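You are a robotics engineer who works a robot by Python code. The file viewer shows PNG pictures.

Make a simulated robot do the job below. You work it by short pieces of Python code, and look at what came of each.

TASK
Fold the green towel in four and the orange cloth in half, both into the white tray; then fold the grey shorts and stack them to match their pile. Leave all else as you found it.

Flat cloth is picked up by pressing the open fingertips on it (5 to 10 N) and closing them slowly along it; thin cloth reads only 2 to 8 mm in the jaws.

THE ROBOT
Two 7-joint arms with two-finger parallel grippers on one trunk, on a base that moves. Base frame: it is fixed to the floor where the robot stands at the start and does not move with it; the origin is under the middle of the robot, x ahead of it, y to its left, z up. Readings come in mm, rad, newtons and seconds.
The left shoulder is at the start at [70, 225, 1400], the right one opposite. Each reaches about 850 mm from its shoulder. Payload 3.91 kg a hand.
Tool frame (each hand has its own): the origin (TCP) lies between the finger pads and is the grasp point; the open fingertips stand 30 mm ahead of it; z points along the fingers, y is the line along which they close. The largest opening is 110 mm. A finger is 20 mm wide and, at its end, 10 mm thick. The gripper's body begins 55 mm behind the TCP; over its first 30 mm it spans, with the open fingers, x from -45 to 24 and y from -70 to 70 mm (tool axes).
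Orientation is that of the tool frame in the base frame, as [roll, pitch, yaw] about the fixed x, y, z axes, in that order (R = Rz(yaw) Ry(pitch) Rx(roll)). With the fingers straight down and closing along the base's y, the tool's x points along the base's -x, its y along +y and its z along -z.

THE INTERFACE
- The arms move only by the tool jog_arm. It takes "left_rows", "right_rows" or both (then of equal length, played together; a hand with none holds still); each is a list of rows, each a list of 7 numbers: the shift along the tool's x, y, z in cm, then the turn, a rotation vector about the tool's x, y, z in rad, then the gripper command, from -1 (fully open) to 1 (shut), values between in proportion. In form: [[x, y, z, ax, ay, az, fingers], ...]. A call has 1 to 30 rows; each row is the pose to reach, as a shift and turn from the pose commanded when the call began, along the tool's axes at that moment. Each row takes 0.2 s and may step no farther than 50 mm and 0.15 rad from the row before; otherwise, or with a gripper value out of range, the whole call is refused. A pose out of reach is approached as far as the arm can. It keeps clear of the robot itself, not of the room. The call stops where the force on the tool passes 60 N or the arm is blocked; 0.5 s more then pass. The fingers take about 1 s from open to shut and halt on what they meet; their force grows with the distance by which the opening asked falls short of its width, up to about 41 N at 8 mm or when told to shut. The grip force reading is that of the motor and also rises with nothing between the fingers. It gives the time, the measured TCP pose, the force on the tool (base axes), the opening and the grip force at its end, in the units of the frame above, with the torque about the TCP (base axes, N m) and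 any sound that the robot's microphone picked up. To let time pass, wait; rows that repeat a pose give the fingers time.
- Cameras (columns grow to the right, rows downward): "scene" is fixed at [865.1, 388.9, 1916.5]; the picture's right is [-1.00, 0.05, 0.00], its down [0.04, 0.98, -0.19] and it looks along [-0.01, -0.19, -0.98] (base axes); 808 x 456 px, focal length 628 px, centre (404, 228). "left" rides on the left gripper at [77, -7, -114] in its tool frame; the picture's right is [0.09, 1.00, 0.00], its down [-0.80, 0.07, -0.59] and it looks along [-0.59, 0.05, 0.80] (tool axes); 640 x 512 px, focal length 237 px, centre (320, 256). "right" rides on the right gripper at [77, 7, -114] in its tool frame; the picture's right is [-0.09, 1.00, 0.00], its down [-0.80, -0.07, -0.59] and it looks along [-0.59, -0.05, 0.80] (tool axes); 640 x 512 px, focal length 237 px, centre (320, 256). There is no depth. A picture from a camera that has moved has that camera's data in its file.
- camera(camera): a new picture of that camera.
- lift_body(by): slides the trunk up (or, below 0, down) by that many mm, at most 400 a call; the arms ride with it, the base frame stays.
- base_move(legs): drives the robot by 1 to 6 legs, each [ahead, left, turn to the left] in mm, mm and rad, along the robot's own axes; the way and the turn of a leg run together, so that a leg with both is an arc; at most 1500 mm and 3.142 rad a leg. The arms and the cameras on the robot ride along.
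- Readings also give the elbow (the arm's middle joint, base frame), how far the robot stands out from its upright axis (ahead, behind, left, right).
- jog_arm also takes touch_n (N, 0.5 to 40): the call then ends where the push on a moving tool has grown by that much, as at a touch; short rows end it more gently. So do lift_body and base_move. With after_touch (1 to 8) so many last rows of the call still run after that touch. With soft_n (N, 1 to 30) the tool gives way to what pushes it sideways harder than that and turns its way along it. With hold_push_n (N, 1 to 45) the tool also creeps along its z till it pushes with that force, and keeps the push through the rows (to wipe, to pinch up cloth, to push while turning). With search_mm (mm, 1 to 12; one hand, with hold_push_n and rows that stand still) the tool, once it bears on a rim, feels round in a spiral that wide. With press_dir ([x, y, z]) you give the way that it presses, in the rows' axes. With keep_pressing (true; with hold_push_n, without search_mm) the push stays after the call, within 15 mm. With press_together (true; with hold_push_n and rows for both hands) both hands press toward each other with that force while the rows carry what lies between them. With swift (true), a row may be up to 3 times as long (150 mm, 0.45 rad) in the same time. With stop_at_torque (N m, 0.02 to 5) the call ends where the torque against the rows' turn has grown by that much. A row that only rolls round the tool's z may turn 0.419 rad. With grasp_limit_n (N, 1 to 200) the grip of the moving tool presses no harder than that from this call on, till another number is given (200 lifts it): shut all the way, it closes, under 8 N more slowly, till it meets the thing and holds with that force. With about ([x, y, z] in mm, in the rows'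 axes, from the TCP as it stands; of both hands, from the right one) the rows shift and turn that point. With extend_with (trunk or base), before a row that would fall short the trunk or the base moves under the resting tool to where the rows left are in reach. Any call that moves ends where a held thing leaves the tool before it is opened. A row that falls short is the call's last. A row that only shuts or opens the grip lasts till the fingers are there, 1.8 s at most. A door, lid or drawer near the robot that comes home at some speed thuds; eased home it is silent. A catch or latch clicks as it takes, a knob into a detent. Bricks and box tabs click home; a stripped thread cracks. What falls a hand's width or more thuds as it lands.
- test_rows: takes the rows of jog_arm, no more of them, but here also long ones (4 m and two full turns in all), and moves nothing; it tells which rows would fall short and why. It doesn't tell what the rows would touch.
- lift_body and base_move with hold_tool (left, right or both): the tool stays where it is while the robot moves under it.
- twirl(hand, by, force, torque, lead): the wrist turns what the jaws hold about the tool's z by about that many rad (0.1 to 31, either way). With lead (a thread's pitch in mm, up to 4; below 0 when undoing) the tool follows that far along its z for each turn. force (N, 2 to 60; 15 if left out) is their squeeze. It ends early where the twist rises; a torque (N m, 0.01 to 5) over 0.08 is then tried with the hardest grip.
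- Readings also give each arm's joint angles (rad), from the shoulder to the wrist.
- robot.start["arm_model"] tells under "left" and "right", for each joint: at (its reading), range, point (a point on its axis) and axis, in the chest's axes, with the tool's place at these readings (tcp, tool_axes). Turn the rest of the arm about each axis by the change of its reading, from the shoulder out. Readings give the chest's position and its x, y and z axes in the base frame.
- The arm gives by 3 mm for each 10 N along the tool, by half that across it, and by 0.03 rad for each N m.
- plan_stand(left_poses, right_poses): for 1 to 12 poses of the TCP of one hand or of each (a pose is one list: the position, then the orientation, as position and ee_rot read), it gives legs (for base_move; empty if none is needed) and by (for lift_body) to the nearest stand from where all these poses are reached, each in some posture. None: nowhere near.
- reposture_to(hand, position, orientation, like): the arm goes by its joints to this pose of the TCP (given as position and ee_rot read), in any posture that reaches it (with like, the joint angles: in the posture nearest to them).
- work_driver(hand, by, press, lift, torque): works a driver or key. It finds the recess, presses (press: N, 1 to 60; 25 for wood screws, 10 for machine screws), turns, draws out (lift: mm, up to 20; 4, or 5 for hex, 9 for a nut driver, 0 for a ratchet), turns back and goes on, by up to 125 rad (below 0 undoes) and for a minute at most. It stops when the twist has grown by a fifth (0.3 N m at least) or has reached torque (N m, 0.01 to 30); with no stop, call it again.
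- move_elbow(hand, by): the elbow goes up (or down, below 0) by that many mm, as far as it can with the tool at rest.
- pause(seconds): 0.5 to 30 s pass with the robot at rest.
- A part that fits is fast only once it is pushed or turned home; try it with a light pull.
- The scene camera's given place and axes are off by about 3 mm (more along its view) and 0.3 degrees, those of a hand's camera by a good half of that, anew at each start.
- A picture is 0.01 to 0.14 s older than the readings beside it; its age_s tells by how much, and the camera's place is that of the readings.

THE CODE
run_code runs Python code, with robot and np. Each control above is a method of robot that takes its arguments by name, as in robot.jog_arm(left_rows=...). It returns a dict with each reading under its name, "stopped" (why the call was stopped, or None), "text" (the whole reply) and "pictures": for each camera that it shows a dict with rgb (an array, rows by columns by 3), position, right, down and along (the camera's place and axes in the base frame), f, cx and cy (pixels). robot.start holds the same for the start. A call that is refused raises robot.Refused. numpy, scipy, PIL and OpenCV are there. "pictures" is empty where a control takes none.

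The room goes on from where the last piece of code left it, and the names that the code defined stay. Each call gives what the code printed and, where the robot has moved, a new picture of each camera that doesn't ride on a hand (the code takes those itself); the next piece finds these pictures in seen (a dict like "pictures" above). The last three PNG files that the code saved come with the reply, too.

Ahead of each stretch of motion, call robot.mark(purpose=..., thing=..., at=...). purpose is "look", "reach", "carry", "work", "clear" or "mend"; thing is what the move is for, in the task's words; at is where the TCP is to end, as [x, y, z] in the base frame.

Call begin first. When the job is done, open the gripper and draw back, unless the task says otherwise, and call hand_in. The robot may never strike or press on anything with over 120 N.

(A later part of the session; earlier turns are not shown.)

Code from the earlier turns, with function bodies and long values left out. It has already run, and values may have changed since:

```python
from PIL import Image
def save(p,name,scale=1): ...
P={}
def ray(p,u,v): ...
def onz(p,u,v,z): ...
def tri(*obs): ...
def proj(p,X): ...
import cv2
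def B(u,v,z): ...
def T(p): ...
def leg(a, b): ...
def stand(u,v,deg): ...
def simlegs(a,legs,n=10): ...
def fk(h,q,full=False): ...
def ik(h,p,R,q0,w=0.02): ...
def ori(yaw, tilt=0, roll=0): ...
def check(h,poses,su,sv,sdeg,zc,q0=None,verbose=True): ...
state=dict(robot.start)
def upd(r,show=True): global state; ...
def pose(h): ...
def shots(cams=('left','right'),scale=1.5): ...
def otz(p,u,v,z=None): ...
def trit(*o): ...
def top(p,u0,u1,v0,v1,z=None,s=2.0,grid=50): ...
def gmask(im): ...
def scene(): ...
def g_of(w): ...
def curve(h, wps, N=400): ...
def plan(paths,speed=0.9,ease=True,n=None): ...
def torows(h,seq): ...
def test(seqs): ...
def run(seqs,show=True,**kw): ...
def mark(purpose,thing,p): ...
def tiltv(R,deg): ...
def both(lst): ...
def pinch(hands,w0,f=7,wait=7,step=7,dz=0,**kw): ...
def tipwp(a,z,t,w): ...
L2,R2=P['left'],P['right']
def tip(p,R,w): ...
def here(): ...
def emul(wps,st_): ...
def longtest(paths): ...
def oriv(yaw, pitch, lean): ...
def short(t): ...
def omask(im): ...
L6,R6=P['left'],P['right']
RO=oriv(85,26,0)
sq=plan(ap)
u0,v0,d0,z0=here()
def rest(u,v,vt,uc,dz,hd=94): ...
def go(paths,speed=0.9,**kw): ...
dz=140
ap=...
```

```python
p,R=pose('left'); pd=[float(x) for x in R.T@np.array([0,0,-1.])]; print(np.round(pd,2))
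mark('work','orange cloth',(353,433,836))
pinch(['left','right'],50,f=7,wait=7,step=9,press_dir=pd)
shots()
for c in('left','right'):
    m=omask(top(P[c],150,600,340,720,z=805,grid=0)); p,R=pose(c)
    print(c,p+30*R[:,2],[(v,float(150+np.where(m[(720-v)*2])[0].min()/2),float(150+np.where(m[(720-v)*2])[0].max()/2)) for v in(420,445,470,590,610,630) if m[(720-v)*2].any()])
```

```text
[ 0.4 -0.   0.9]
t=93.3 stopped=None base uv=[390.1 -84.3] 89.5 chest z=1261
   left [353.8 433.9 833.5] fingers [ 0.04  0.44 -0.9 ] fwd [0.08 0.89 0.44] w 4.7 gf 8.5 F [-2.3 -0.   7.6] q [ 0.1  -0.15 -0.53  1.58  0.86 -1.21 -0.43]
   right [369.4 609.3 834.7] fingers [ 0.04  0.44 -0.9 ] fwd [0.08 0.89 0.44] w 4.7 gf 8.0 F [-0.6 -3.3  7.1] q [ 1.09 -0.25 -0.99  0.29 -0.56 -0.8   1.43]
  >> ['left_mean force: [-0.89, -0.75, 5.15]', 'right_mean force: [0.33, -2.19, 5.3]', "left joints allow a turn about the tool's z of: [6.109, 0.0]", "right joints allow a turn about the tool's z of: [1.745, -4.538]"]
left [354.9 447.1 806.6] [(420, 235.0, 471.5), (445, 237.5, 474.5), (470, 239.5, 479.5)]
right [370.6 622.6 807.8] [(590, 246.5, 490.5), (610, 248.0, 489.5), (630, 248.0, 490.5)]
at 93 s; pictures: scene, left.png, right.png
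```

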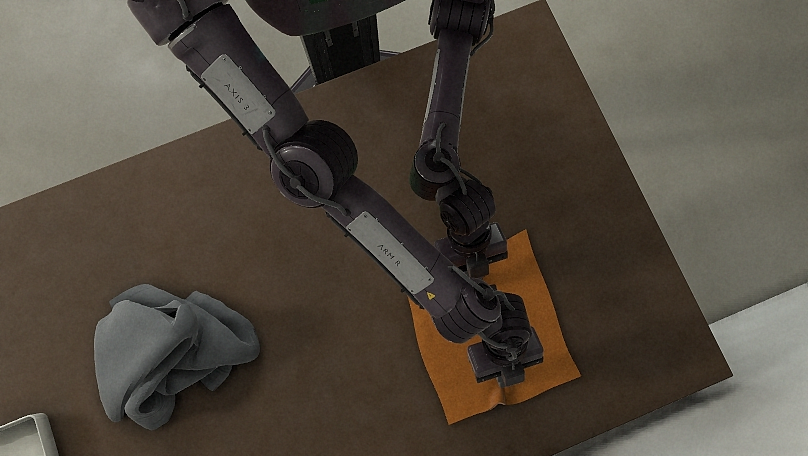

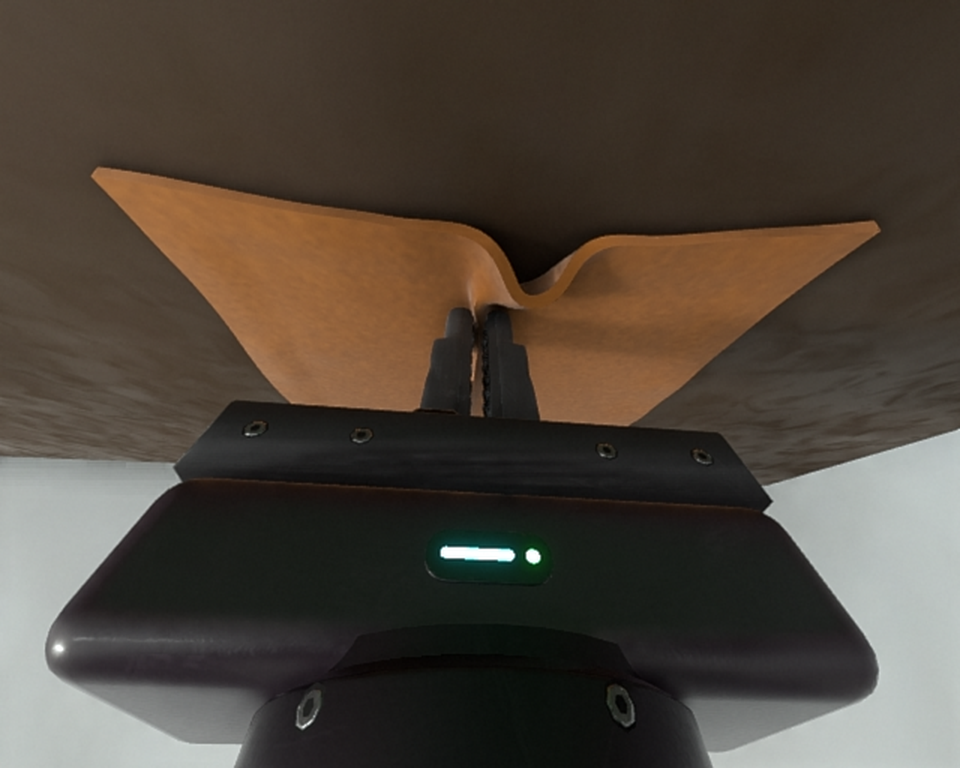

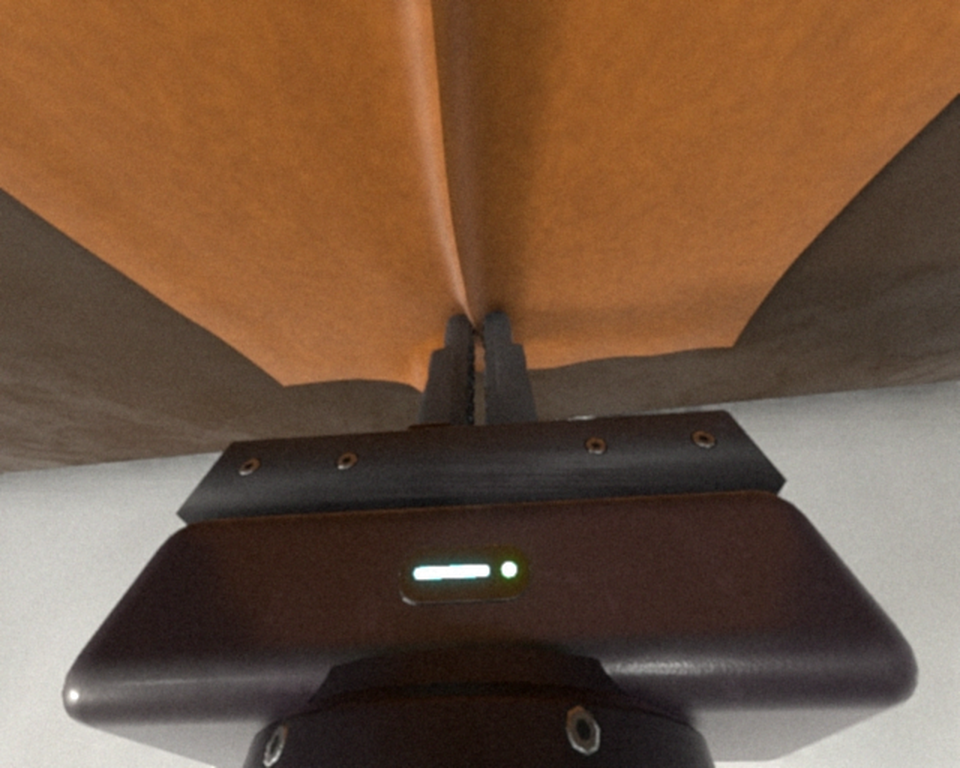

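```python
pL,RLn=pose('left');pR,RRn=pose('right')
up={'left':[(pL+[0,0,60],RLn,0),(pL+[15,0,232],RLn,0)],'right':[(pR+[0,0,60],RRn,0),(pR+[15,0,231],RRn,0)]}
mark('work','orange cloth',up['left'][-1][0])
go(up,speed=0.5); shots()
```

```text
11 rows: every row is in reach
t=97.7 stopped=None base uv=[390.1 -84.3] 89.5 chest z=1261
   left [ 367.8  434.8 1062.6] fingers [ 0.04  0.43 -0.9 ] fwd [0.08 0.9  0.43] w 4.7 gf 8.0 F [-2.  -0.5  0.6] q [ 0.43 -0.1  -0.45  1.94 -0.21 -1.95  0.58]
   right [ 386.4  610.3 1063.3] fingers [ 0.04  0.44 -0.9 ] fwd [0.08 0.9  0.44] w 4.3 gf 7.8 F [-0.1 -2.2  0.1] q [ 1.29 -0.14 -0.58  0.67 -1.3  -1.26  1.85]
  >> ["left joints allow a turn about the tool's z of: [0.0, -2.967]", "right joints allow a turn about the tool's z of: [2.094, -5.934]"]
at 98 s; pictures: scene, left.png, right.png
```

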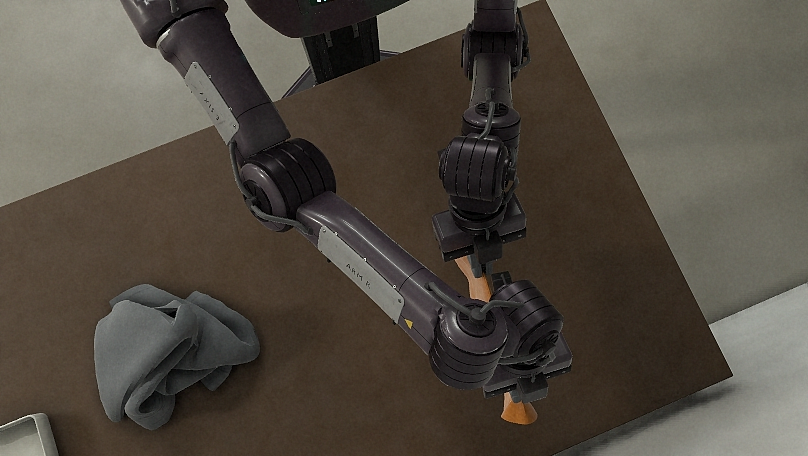

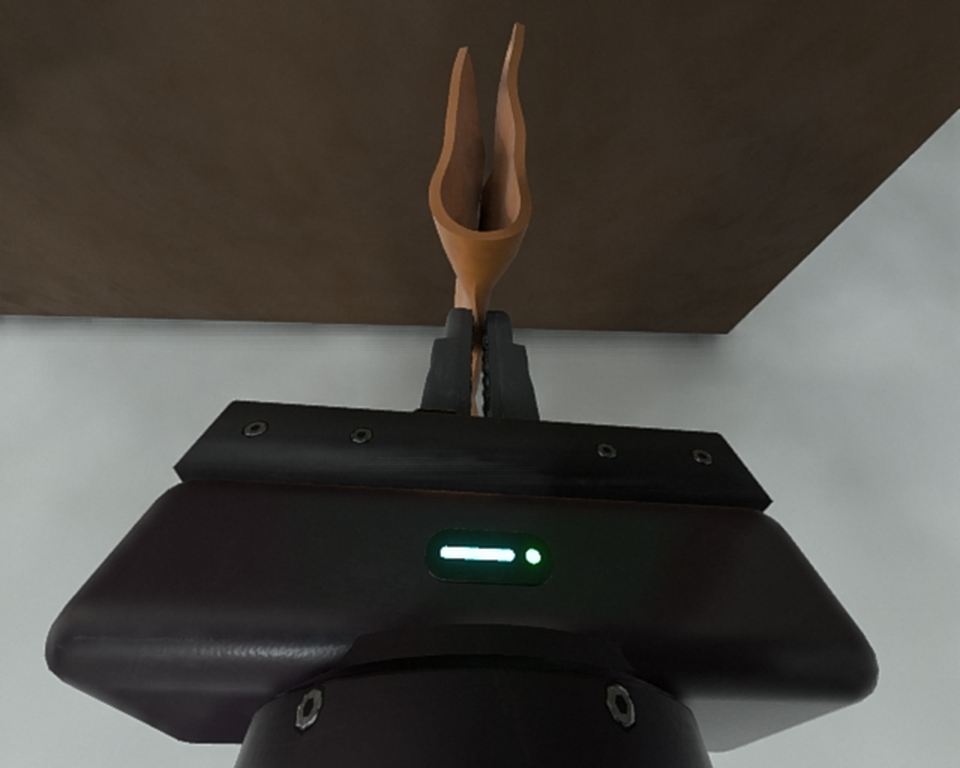

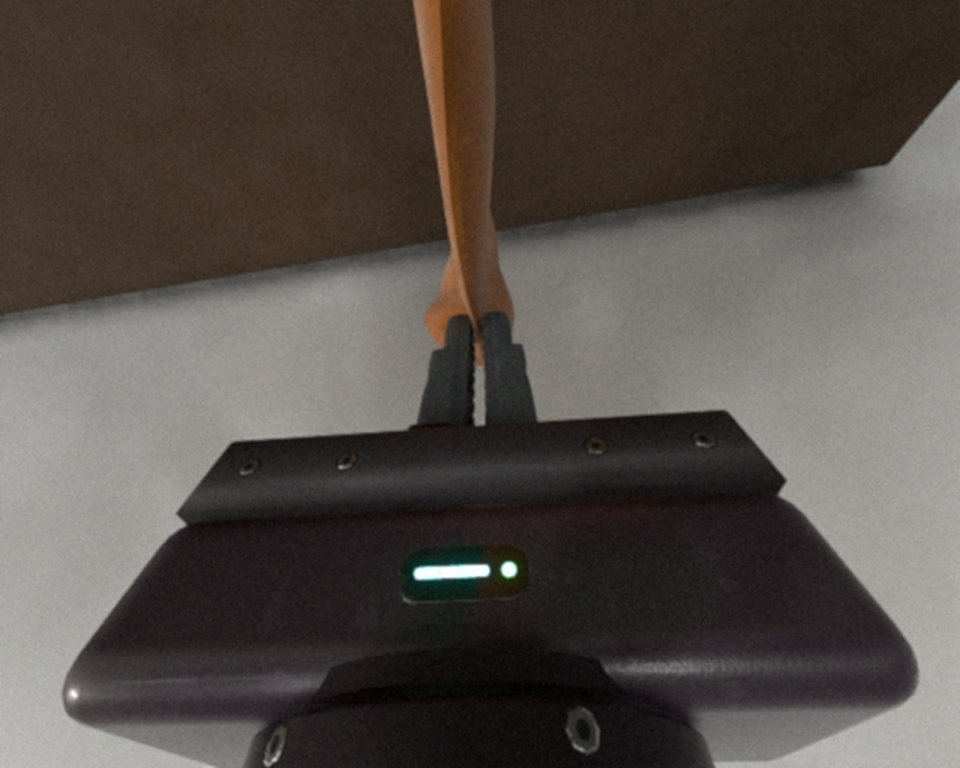

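```python
def layo(v): return [tip((1158,v,985),oriv(90,26,0),0),tip((1172,v,938),oriv(90,26,5),0),tip((1238,v,872),oriv(90,26,13),0),tip((1305,v,819),oriv(90,26,20),0)]
ok=True
for st_ in[(1250,-82,94,1261),(1235,-95,93,1261),(1265,-70,95,1261),(1265,-95,93,1261),(1235,-70,95,1261)]:
    t=short(longtest({'left':emul(layo(453),st_),'right':emul(layo(629),st_)})); print(st_,t)
    if st_[0]==1250: ok=(t=='OK')
if ok:
    mark('carry','orange cloth',(1185,435,1062))
    upd(robot.base_move(legs=[leg(state['robot x, y, heading'],stand(1250,-84,94))])); shots()
```

```text
(1250, -82, 94, 1261) OK
(1235, -95, 93, 1261) OK
(1265, -70, 95, 1261) OK
(1265, -95, 93, 1261) OK
(1235, -70, 95, 1261) OK
t=104.6 stopped=None base uv=[1240.7  -85.8] 94.0 chest z=1261
   left [1181.5  429.9 1062.4] fingers [ 0.    0.43 -0.9 ] fwd [0.01 0.9  0.43] w 4.7 gf 7.9 F [-1.1 -0.6 -0.3] q [ 0.42 -0.1  -0.45  1.94 -0.21 -1.95  0.58]
   right [1186.1  606.7 1063.2] fingers [ 0.    0.44 -0.9 ] fwd [0.01 0.9  0.44] w 4.3 gf 7.3 F [-0.6 -1.3  0.6] q [ 1.29 -0.14 -0.58  0.67 -1.29 -1.25  1.85]
at 105 s; pictures: scene, left.png, right.png
```

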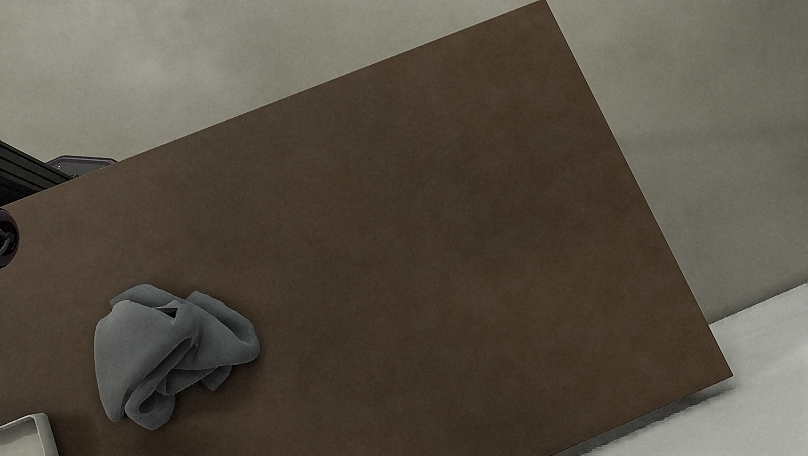

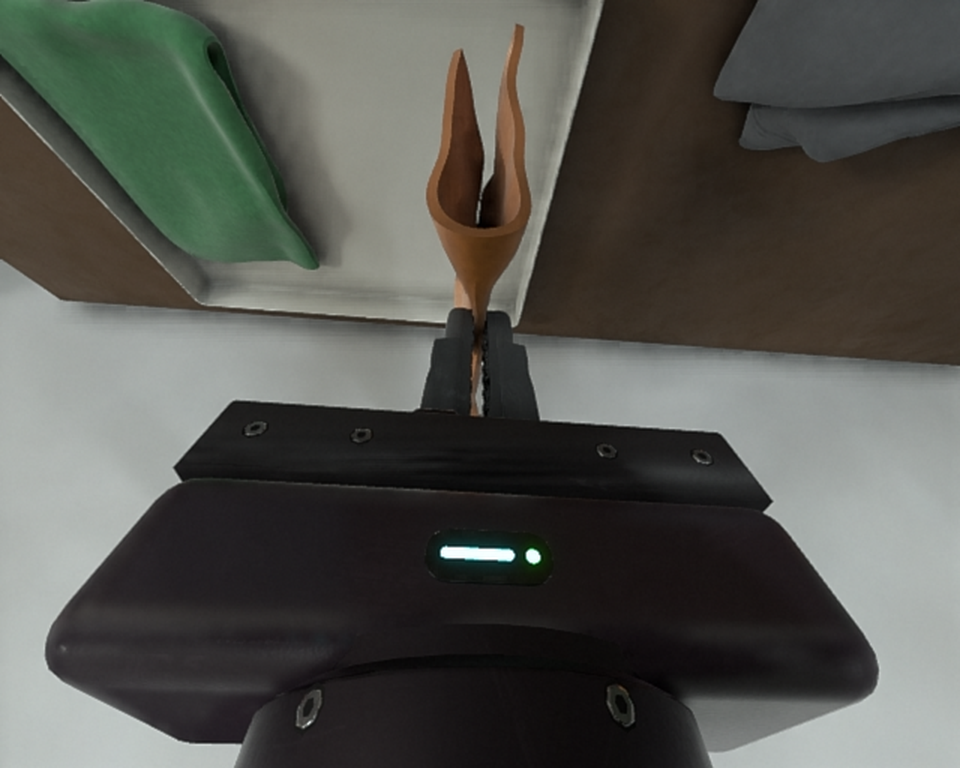

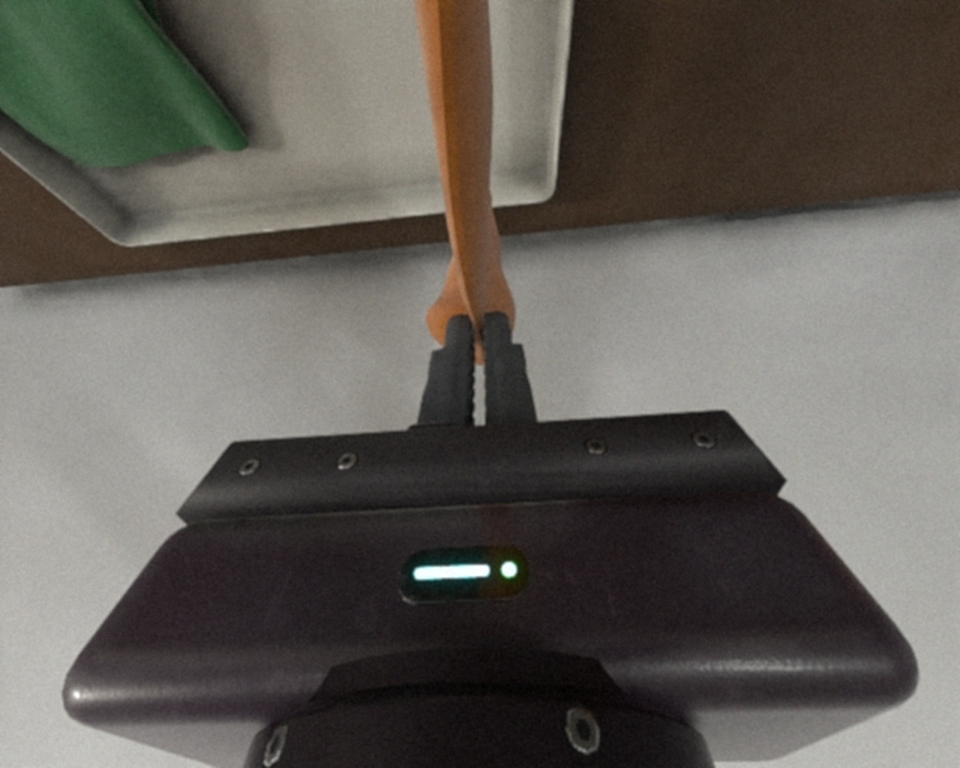

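```python
print('rim corners',otz(P['right'],556/1.5,200/1.5,846),otz(P['right'],122/1.5,246/1.5,846),otz(P['left'],604/1.5,2/1.5,846),'towel',otz(P['right'],247/1.5,143/1.5,820))
def layo(v): return [tip((1152,v,975),oriv(90,26,0),0),tip((1176,v,930),oriv(90,26,6),0),tip((1248,v,870),oriv(90,26,14),0),tip((1320,v,819),oriv(90,26,20),0)]
mark('carry','orange cloth',layo(452)[-1][0])
go({'left':layo(452),'right':layo(628.5)},speed=0.45); shots()
Image.fromarray(np.vstack([top(P['right'],1080,1600,340,740,z=812,s=1.6),top(P['left'],1080,1600,340,740,z=812,s=1.6)])).save('t.png')
```

```text
rim corners [1119.3  696.7  846. ] [1529.4  696.2  846. ] [1122.8  383.9  846. ] towel [1369.   635.3  820. ]
16 rows: every row is in reach
t=109.7 stopped=None base uv=[1240.9  -85.7] 94.0 chest z=1261
   left [1329.7  439.1  844.5] fingers [-0.31  0.44 -0.85] fwd [0.15 0.9  0.41] w 4.7 gf 7.3 F [-2.7  1.3  1.5] q [ 0.69 -0.21 -1.2   1.05 -0.06 -1.57  1.03]
   right [1328.7  615.1  844.4] fingers [-0.31  0.44 -0.84] fwd [0.15 0.9  0.41] w 4.3 gf 7.1 F [ 1.1 -2.3  2.6] q [ 0.84  0.33 -0.73  0.91 -0.83 -0.56  1.52]
  >> ["left joints allow a turn about the tool's z of: [1.047, -0.349]", "right joints allow a turn about the tool's z of: [1.222, -5.76]"]
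at 110 s; pictures: scene, left.png, right.png, t.png
```

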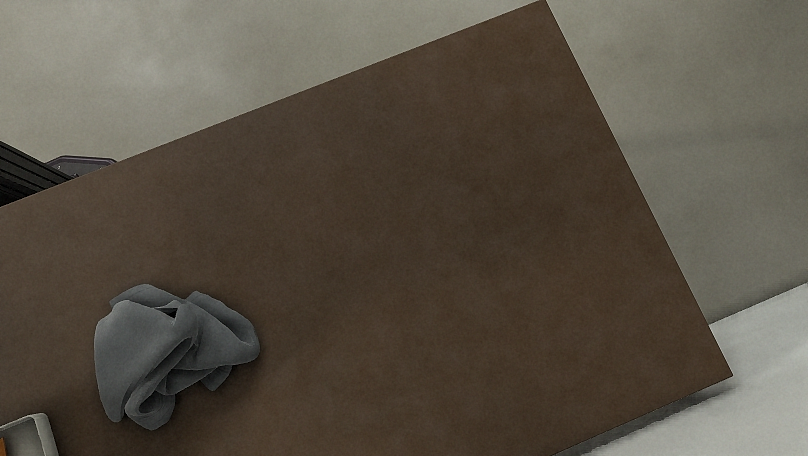

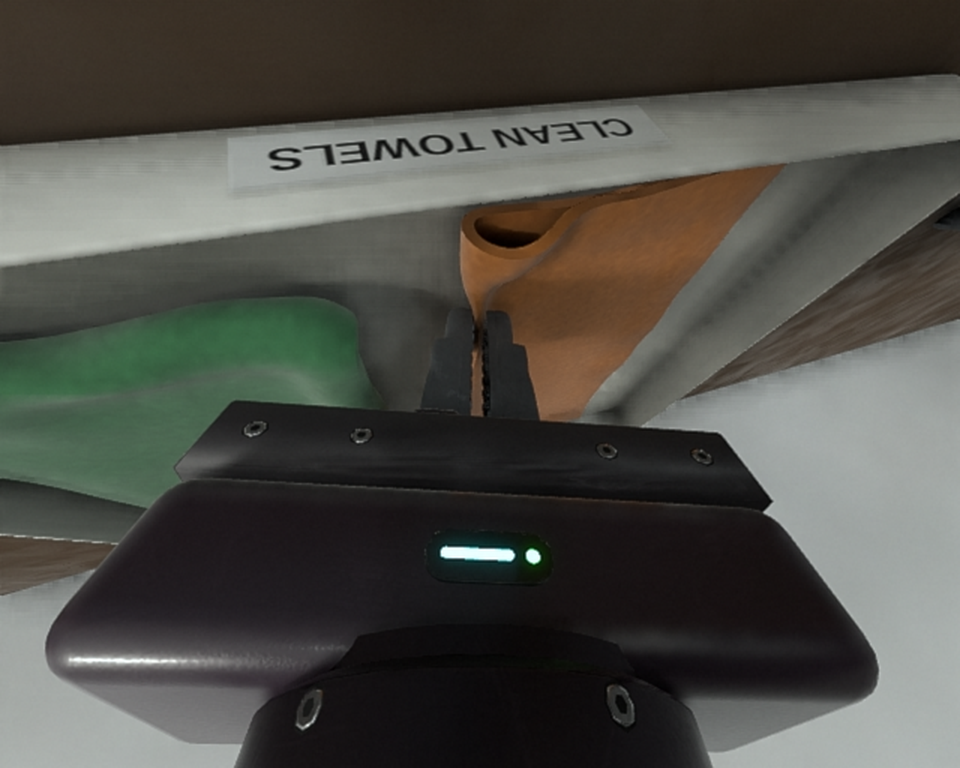

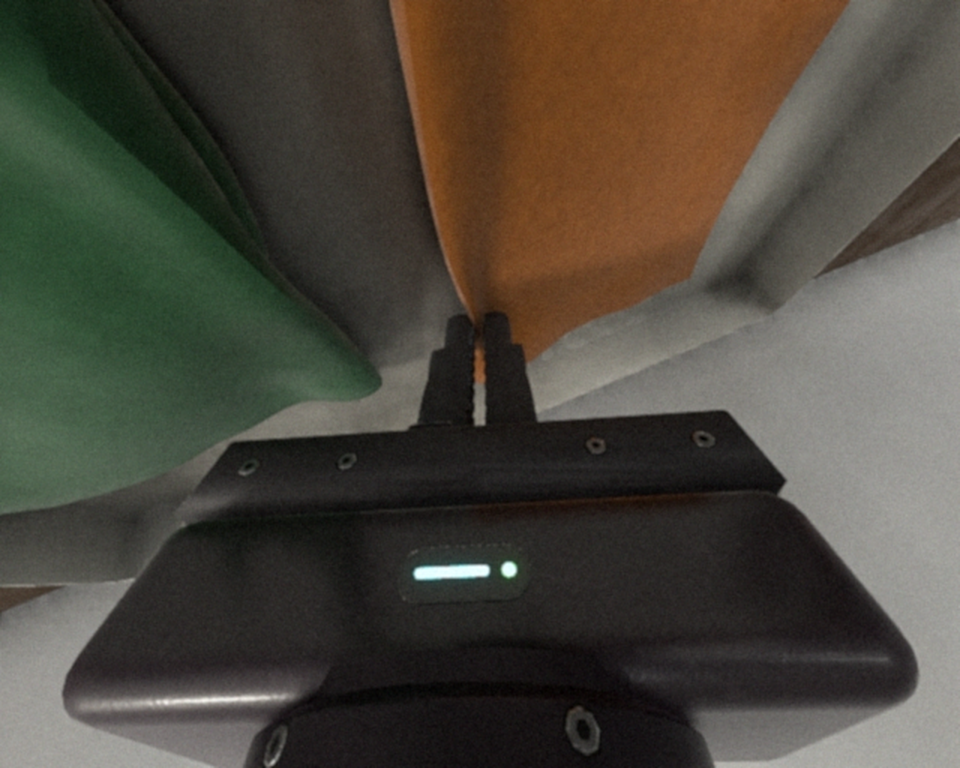

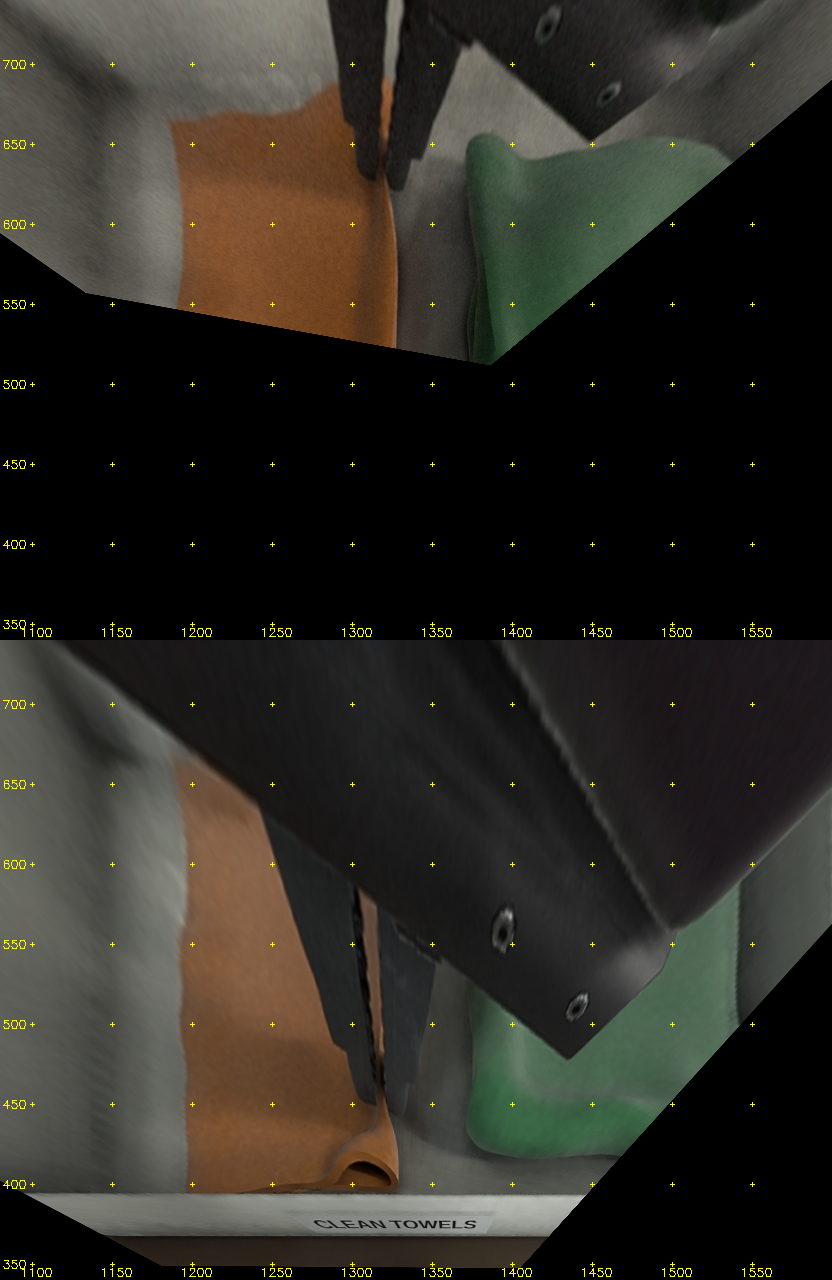

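```python
pL,RLn=pose('left');pR,RRn=pose('right')
mark('clear','orange cloth',pL-RLn[:,2]*40+[0,0,180])
sq={h:[(p,R,26),(p-R[:,2]*6,R,26),(p-R[:,2]*22,R,26),(p-R[:,2]*40,R,26)] for h,p,R in(('left',pL,RLn),('right',pR,RRn))}
r=test(sq); assert 'every row' in r['text']
run(sq,show=False)
upd(robot.lift_body(by=180)); shots(scale=2)
L7,R7=P['left'],P['right']
Image.fromarray(top(L7,1080,1650,150,740,z=815,s=1.8)).save('t.png')
```

```text
4 rows: every row is in reach
  >> ["left joints allow a turn about the tool's z of: [0.349, -0.698]", "right joints allow a turn about the tool's z of: [1.571, -5.76]"]
t=114.8 stopped=None base uv=[1240.9  -85.7] 94.1 chest z=1440
   left [1342.2  421.5 1057.6] fingers [-0.31  0.44 -0.84] fwd [0.15 0.9  0.41] w 25.7 gf 0.1 F [-1.4 -0.3  1.7] q [ 0.69 -0.21 -1.21  1.16 -0.02 -1.69  0.99]
   right [1342.5  598.3 1056.7] fingers [-0.31  0.44 -0.85] fwd [0.15 0.9  0.41] w 26.5 gf 0.1 F [ 0.6 -1.1  1.6] q [ 0.81  0.42 -0.69  1.1  -0.95 -0.61  1.64]
at 115 s; pictures: scene, left.png, right.png, t.png
```

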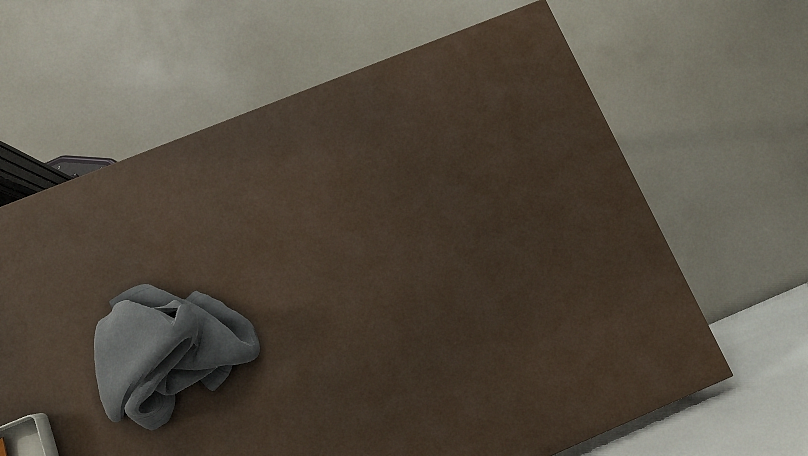

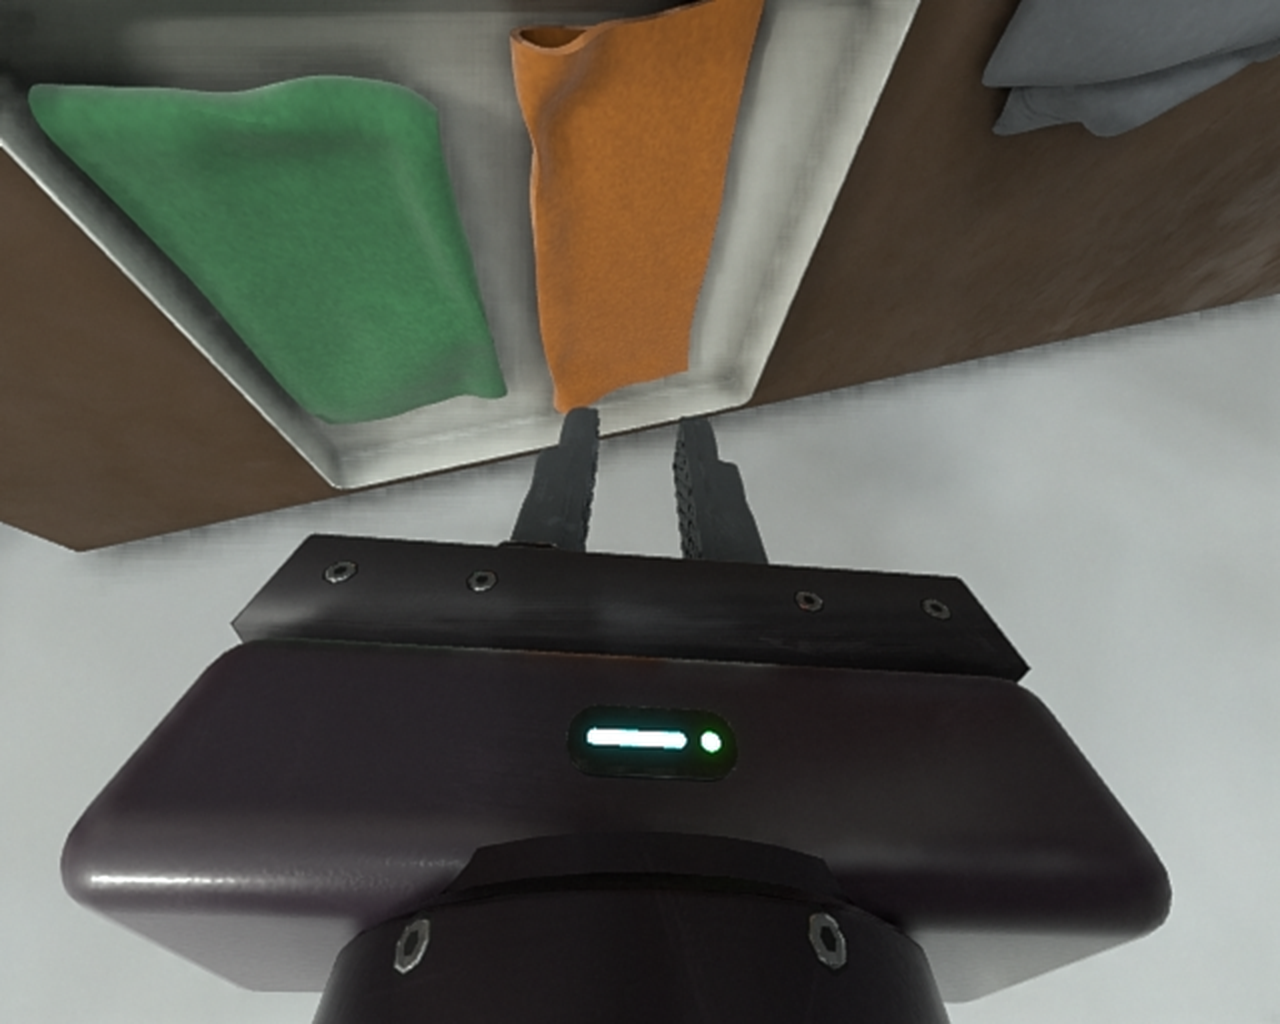

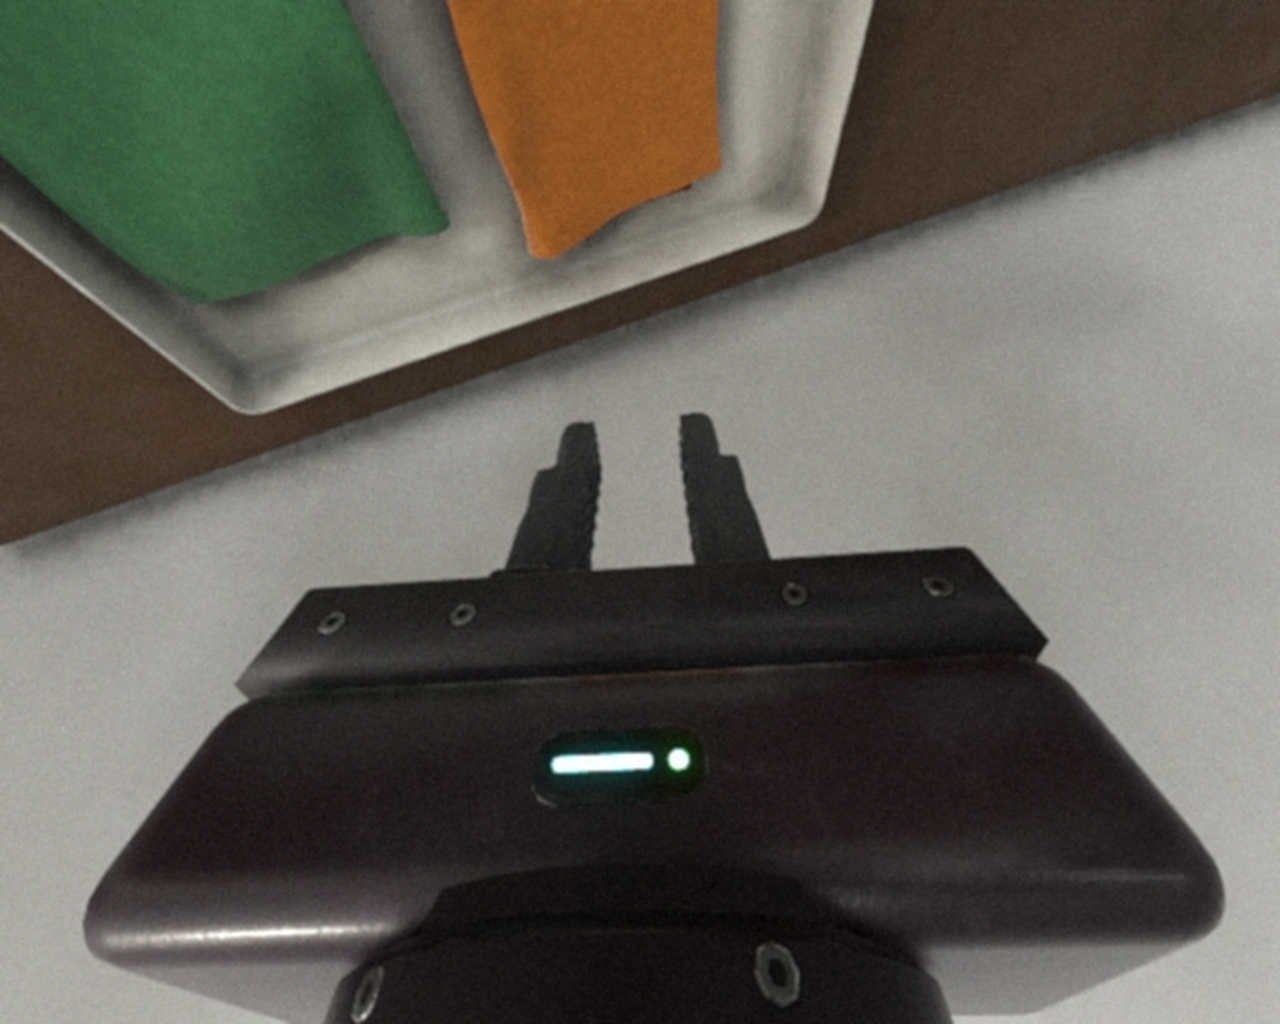

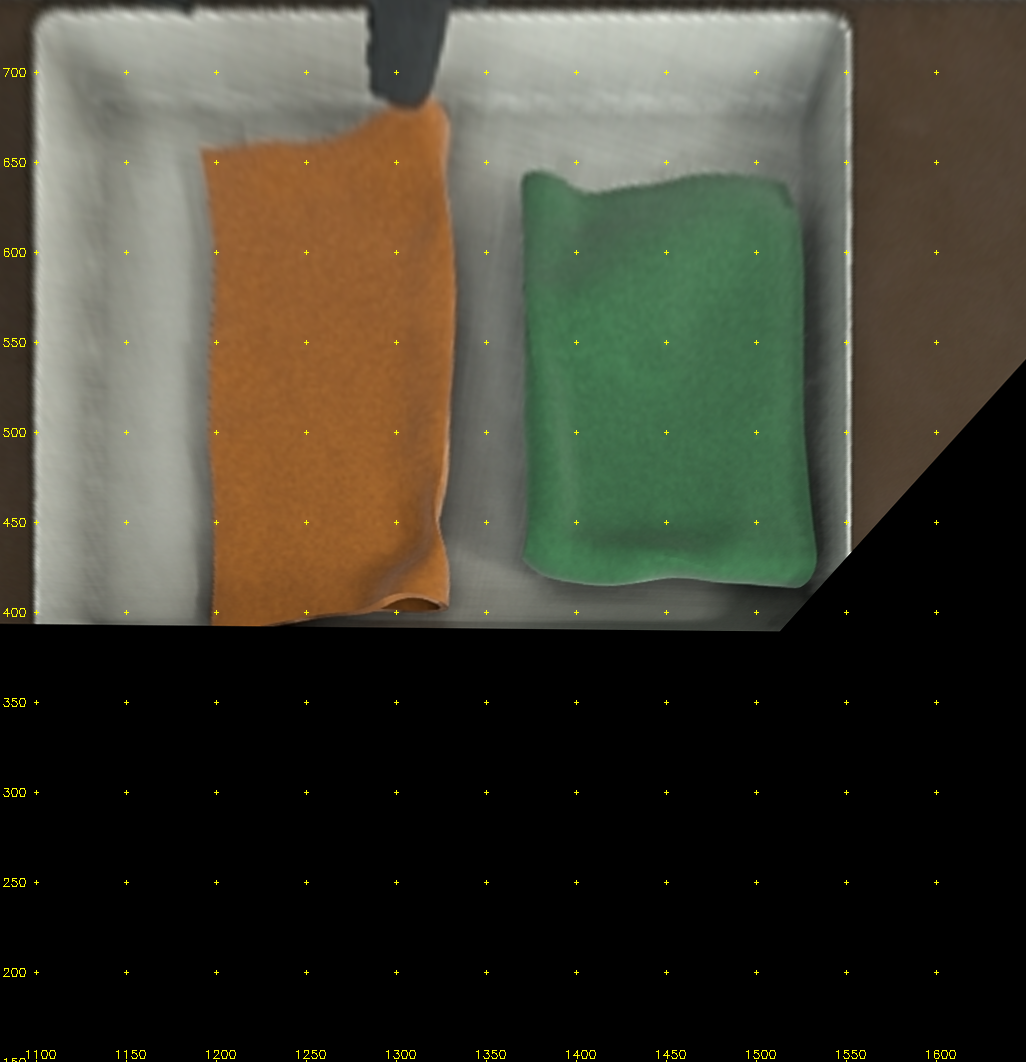

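```python
def avg(c,n=12):
    ps=[scene() if c=='scene' else robot.camera(camera=c)['pictures'][c] for _ in range(n)]
    p=dict(ps[0]); p['rgb']=np.mean([q['rgb'].astype('f4') for q in ps],0); print(c,'frame diff',np.abs(ps[0]['rgb'].astype(int)-ps[-1]['rgb']).mean()); return p
def enh(p,box,s,lo=15,hi=150,rot=0,sharp=0.6):
    x0,y0,x1,y1=box; a=p['rgb'][y0:y1,x0:x1].astype('f4')
    a=cv2.resize(a,None,fx=s,fy=s,interpolation=cv2.INTER_CUBIC)
    a=a+sharp*(a-cv2.GaussianBlur(a,(0,0),s*2.0))
    a=(np.clip((a-lo)/(hi-lo),0,1)**0.8*255).astype('u1')
    return np.ascontiguousarray(np.rot90(a,rot))
SA=avg('scene',20)
Image.fromarray(enh(SA,(80,270,275,440),7,rot=2)).save('c.png')
Image.fromarray(enh(L2,(295,70,470,280),6,lo=10,hi=110,rot=2)).save('d.png')
Image.fromarray(enh(R6,(200,115,380,295),6,lo=10,hi=140,rot=2)).save('e.png')
```

```text
scene frame diff 2.3352322896763362
at 115 s; pictures: c.png, d.png, e.png
```

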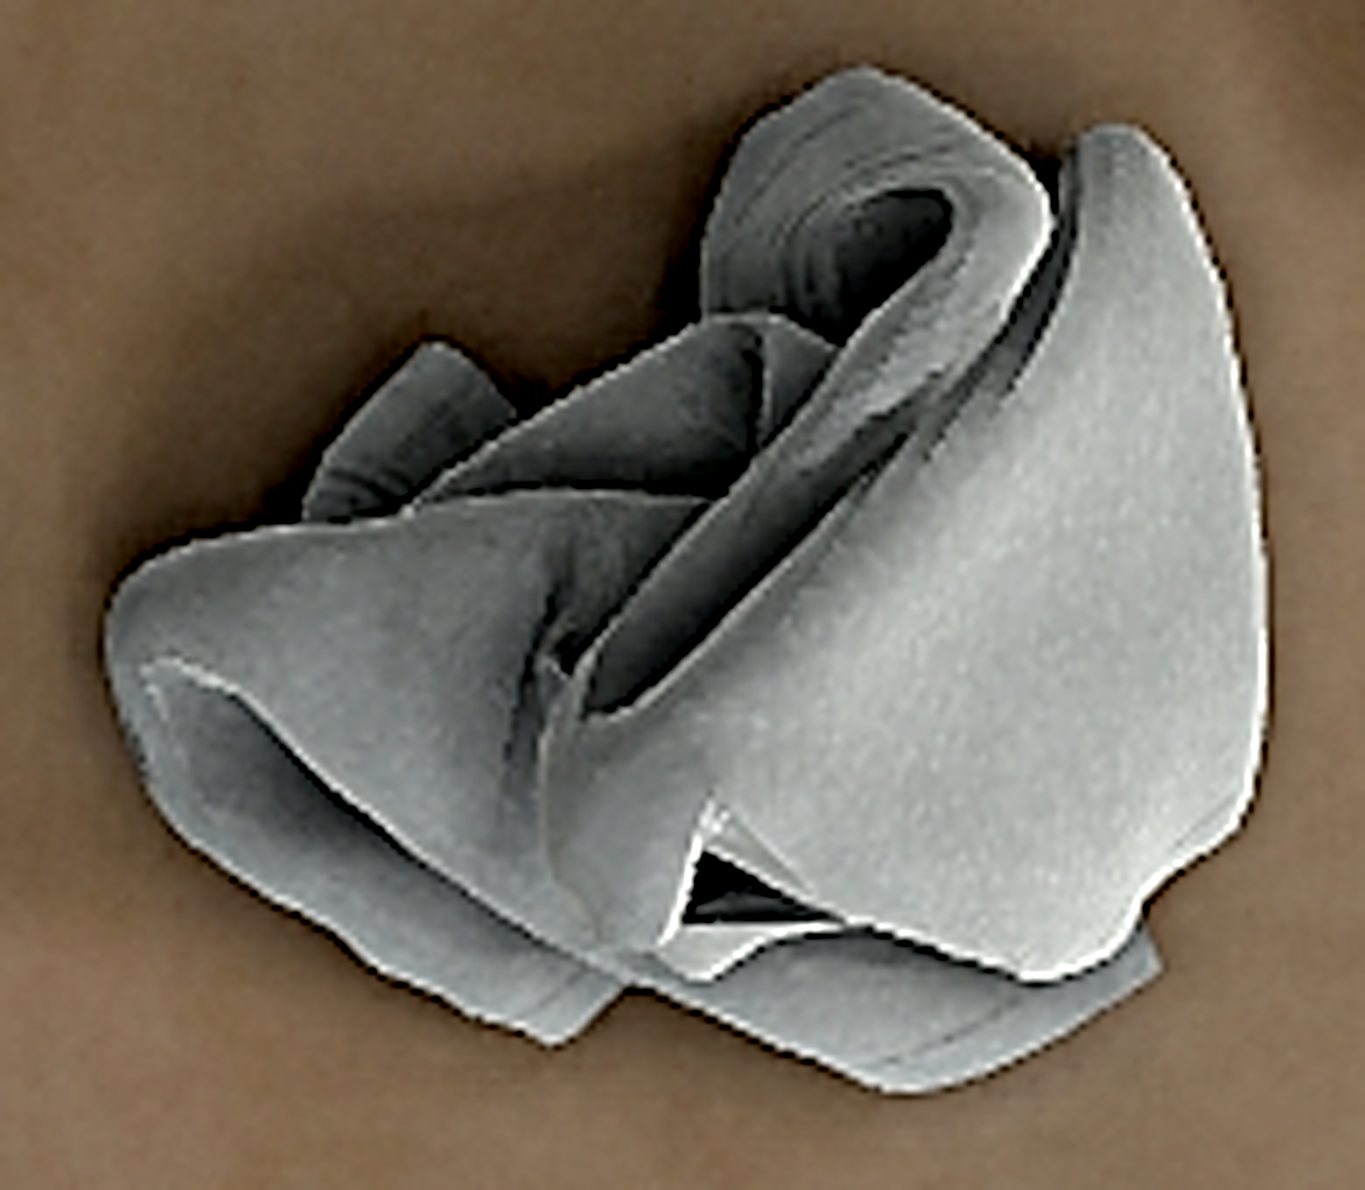

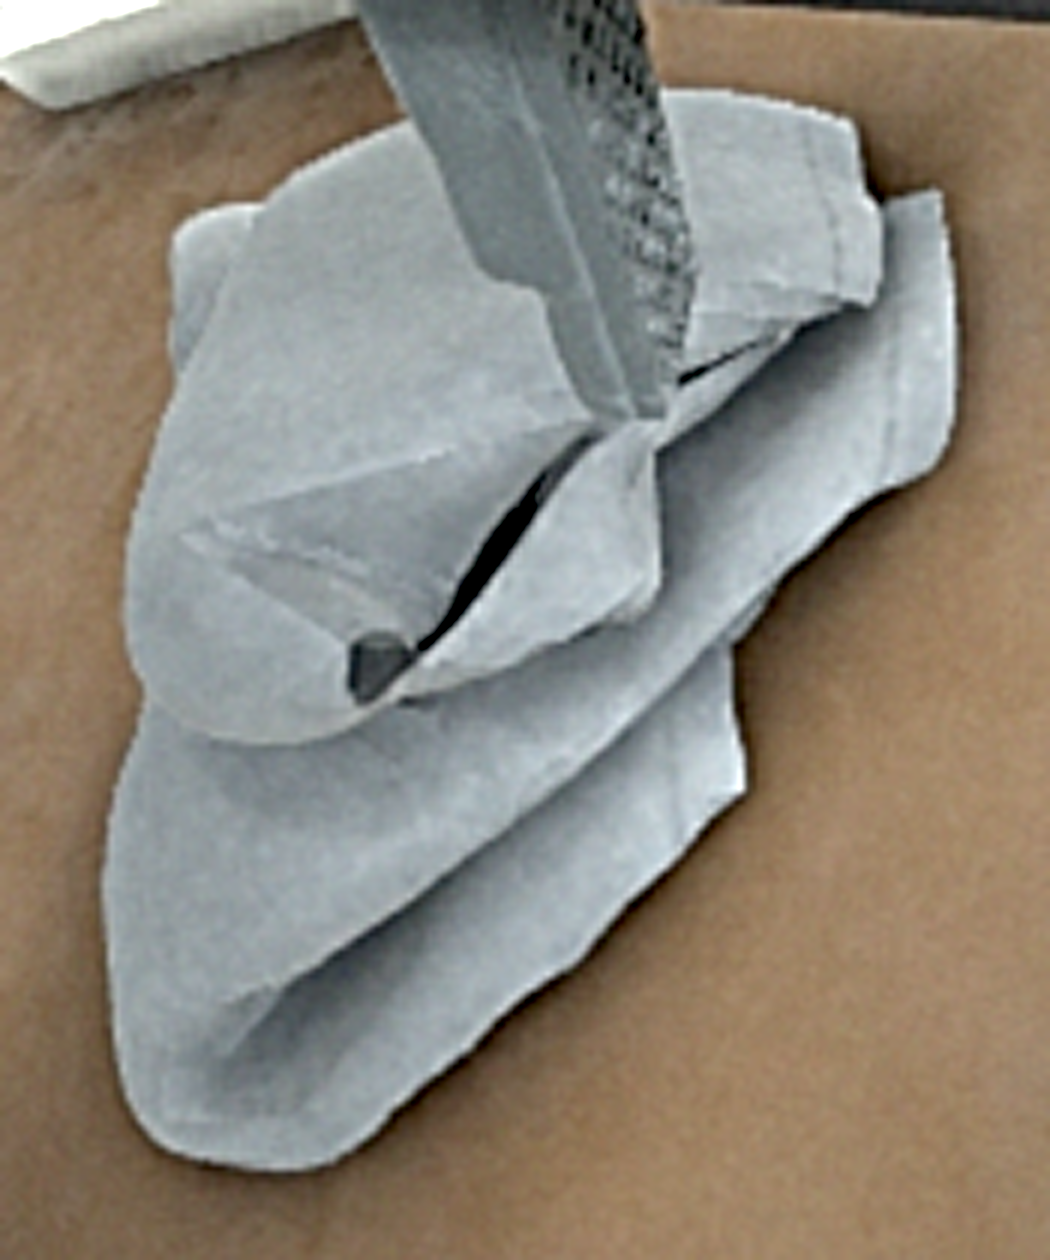

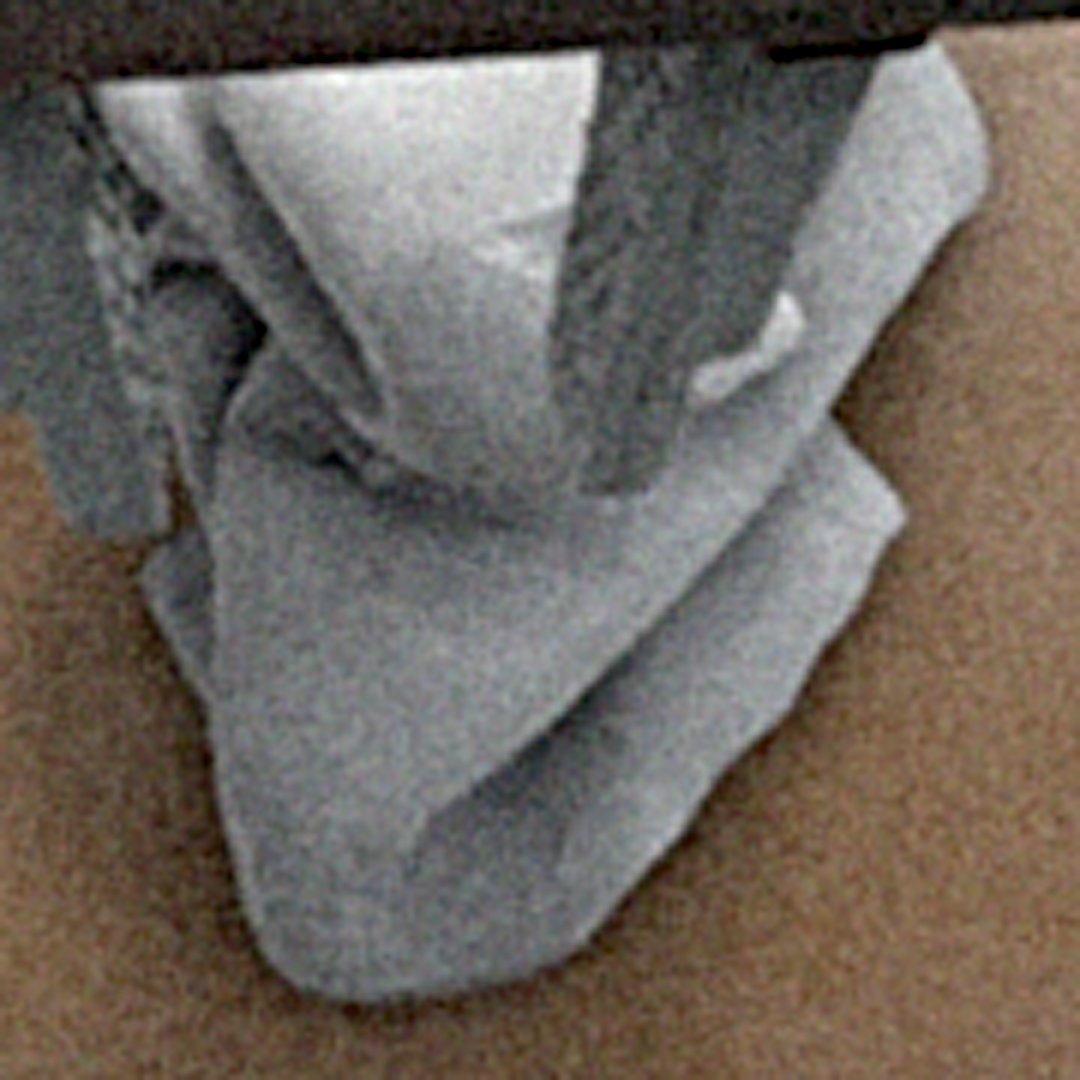

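```python
def crop2px(box,s,x,y,rot=2):
    x0,y0,x1,y1=box
    return (x1-x/s,y1-y/s) if rot==2 else (x0+x/s,y0+y/s)
bx=(80,270,275,440)
for nm,xy in dict(A=(435,345),Aw=(515,415),As=(305,510),loop1=(865,70),loop2=(1050,210),loop3=(810,470),tipR=(1120,130)).items():
    print(nm,otz(SA,*crop2px(bx,7,*xy),808),otz(SA,*crop2px(bx,7,*xy),860))
print('A',trit((SA,*crop2px(bx,7,435,345)),(R6,*crop2px((200,115,380,295),6,140,575))))
rd={'left':[((1150,400,1040),oriv(98,22,8),45),((975,400,1000),ori(112,12),50)],
    'right':[((1350,480,1060),oriv(85,22,8),45),((1330,380,1030),ori(75,15),60)]}
test(plan(rd))
```

```text
A [845.1 445.8 808. ] [829.6 448.6 860. ]
Aw [857.8 422.6 808. ] [841.8 426.5 860. ]
As [802.6 420.6 808. ] [789.2 424.6 860. ]
loop1 [962.3 467.4 808. ] [941.3 469.2 860. ]
loop2 [993.8 419.2 808. ] [971.4 423.3 860. ]
loop3 [920.6 382.6 808. ] [901.7 388.4 860. ]
tipR [1015.1  430.6  808. ] [991.7 434.2 860. ]
A (array([841.9, 446.5, 816.2]), [0.7, 0.7])
10 rows: every row is in reach
at 115 s; pictures: scene
```

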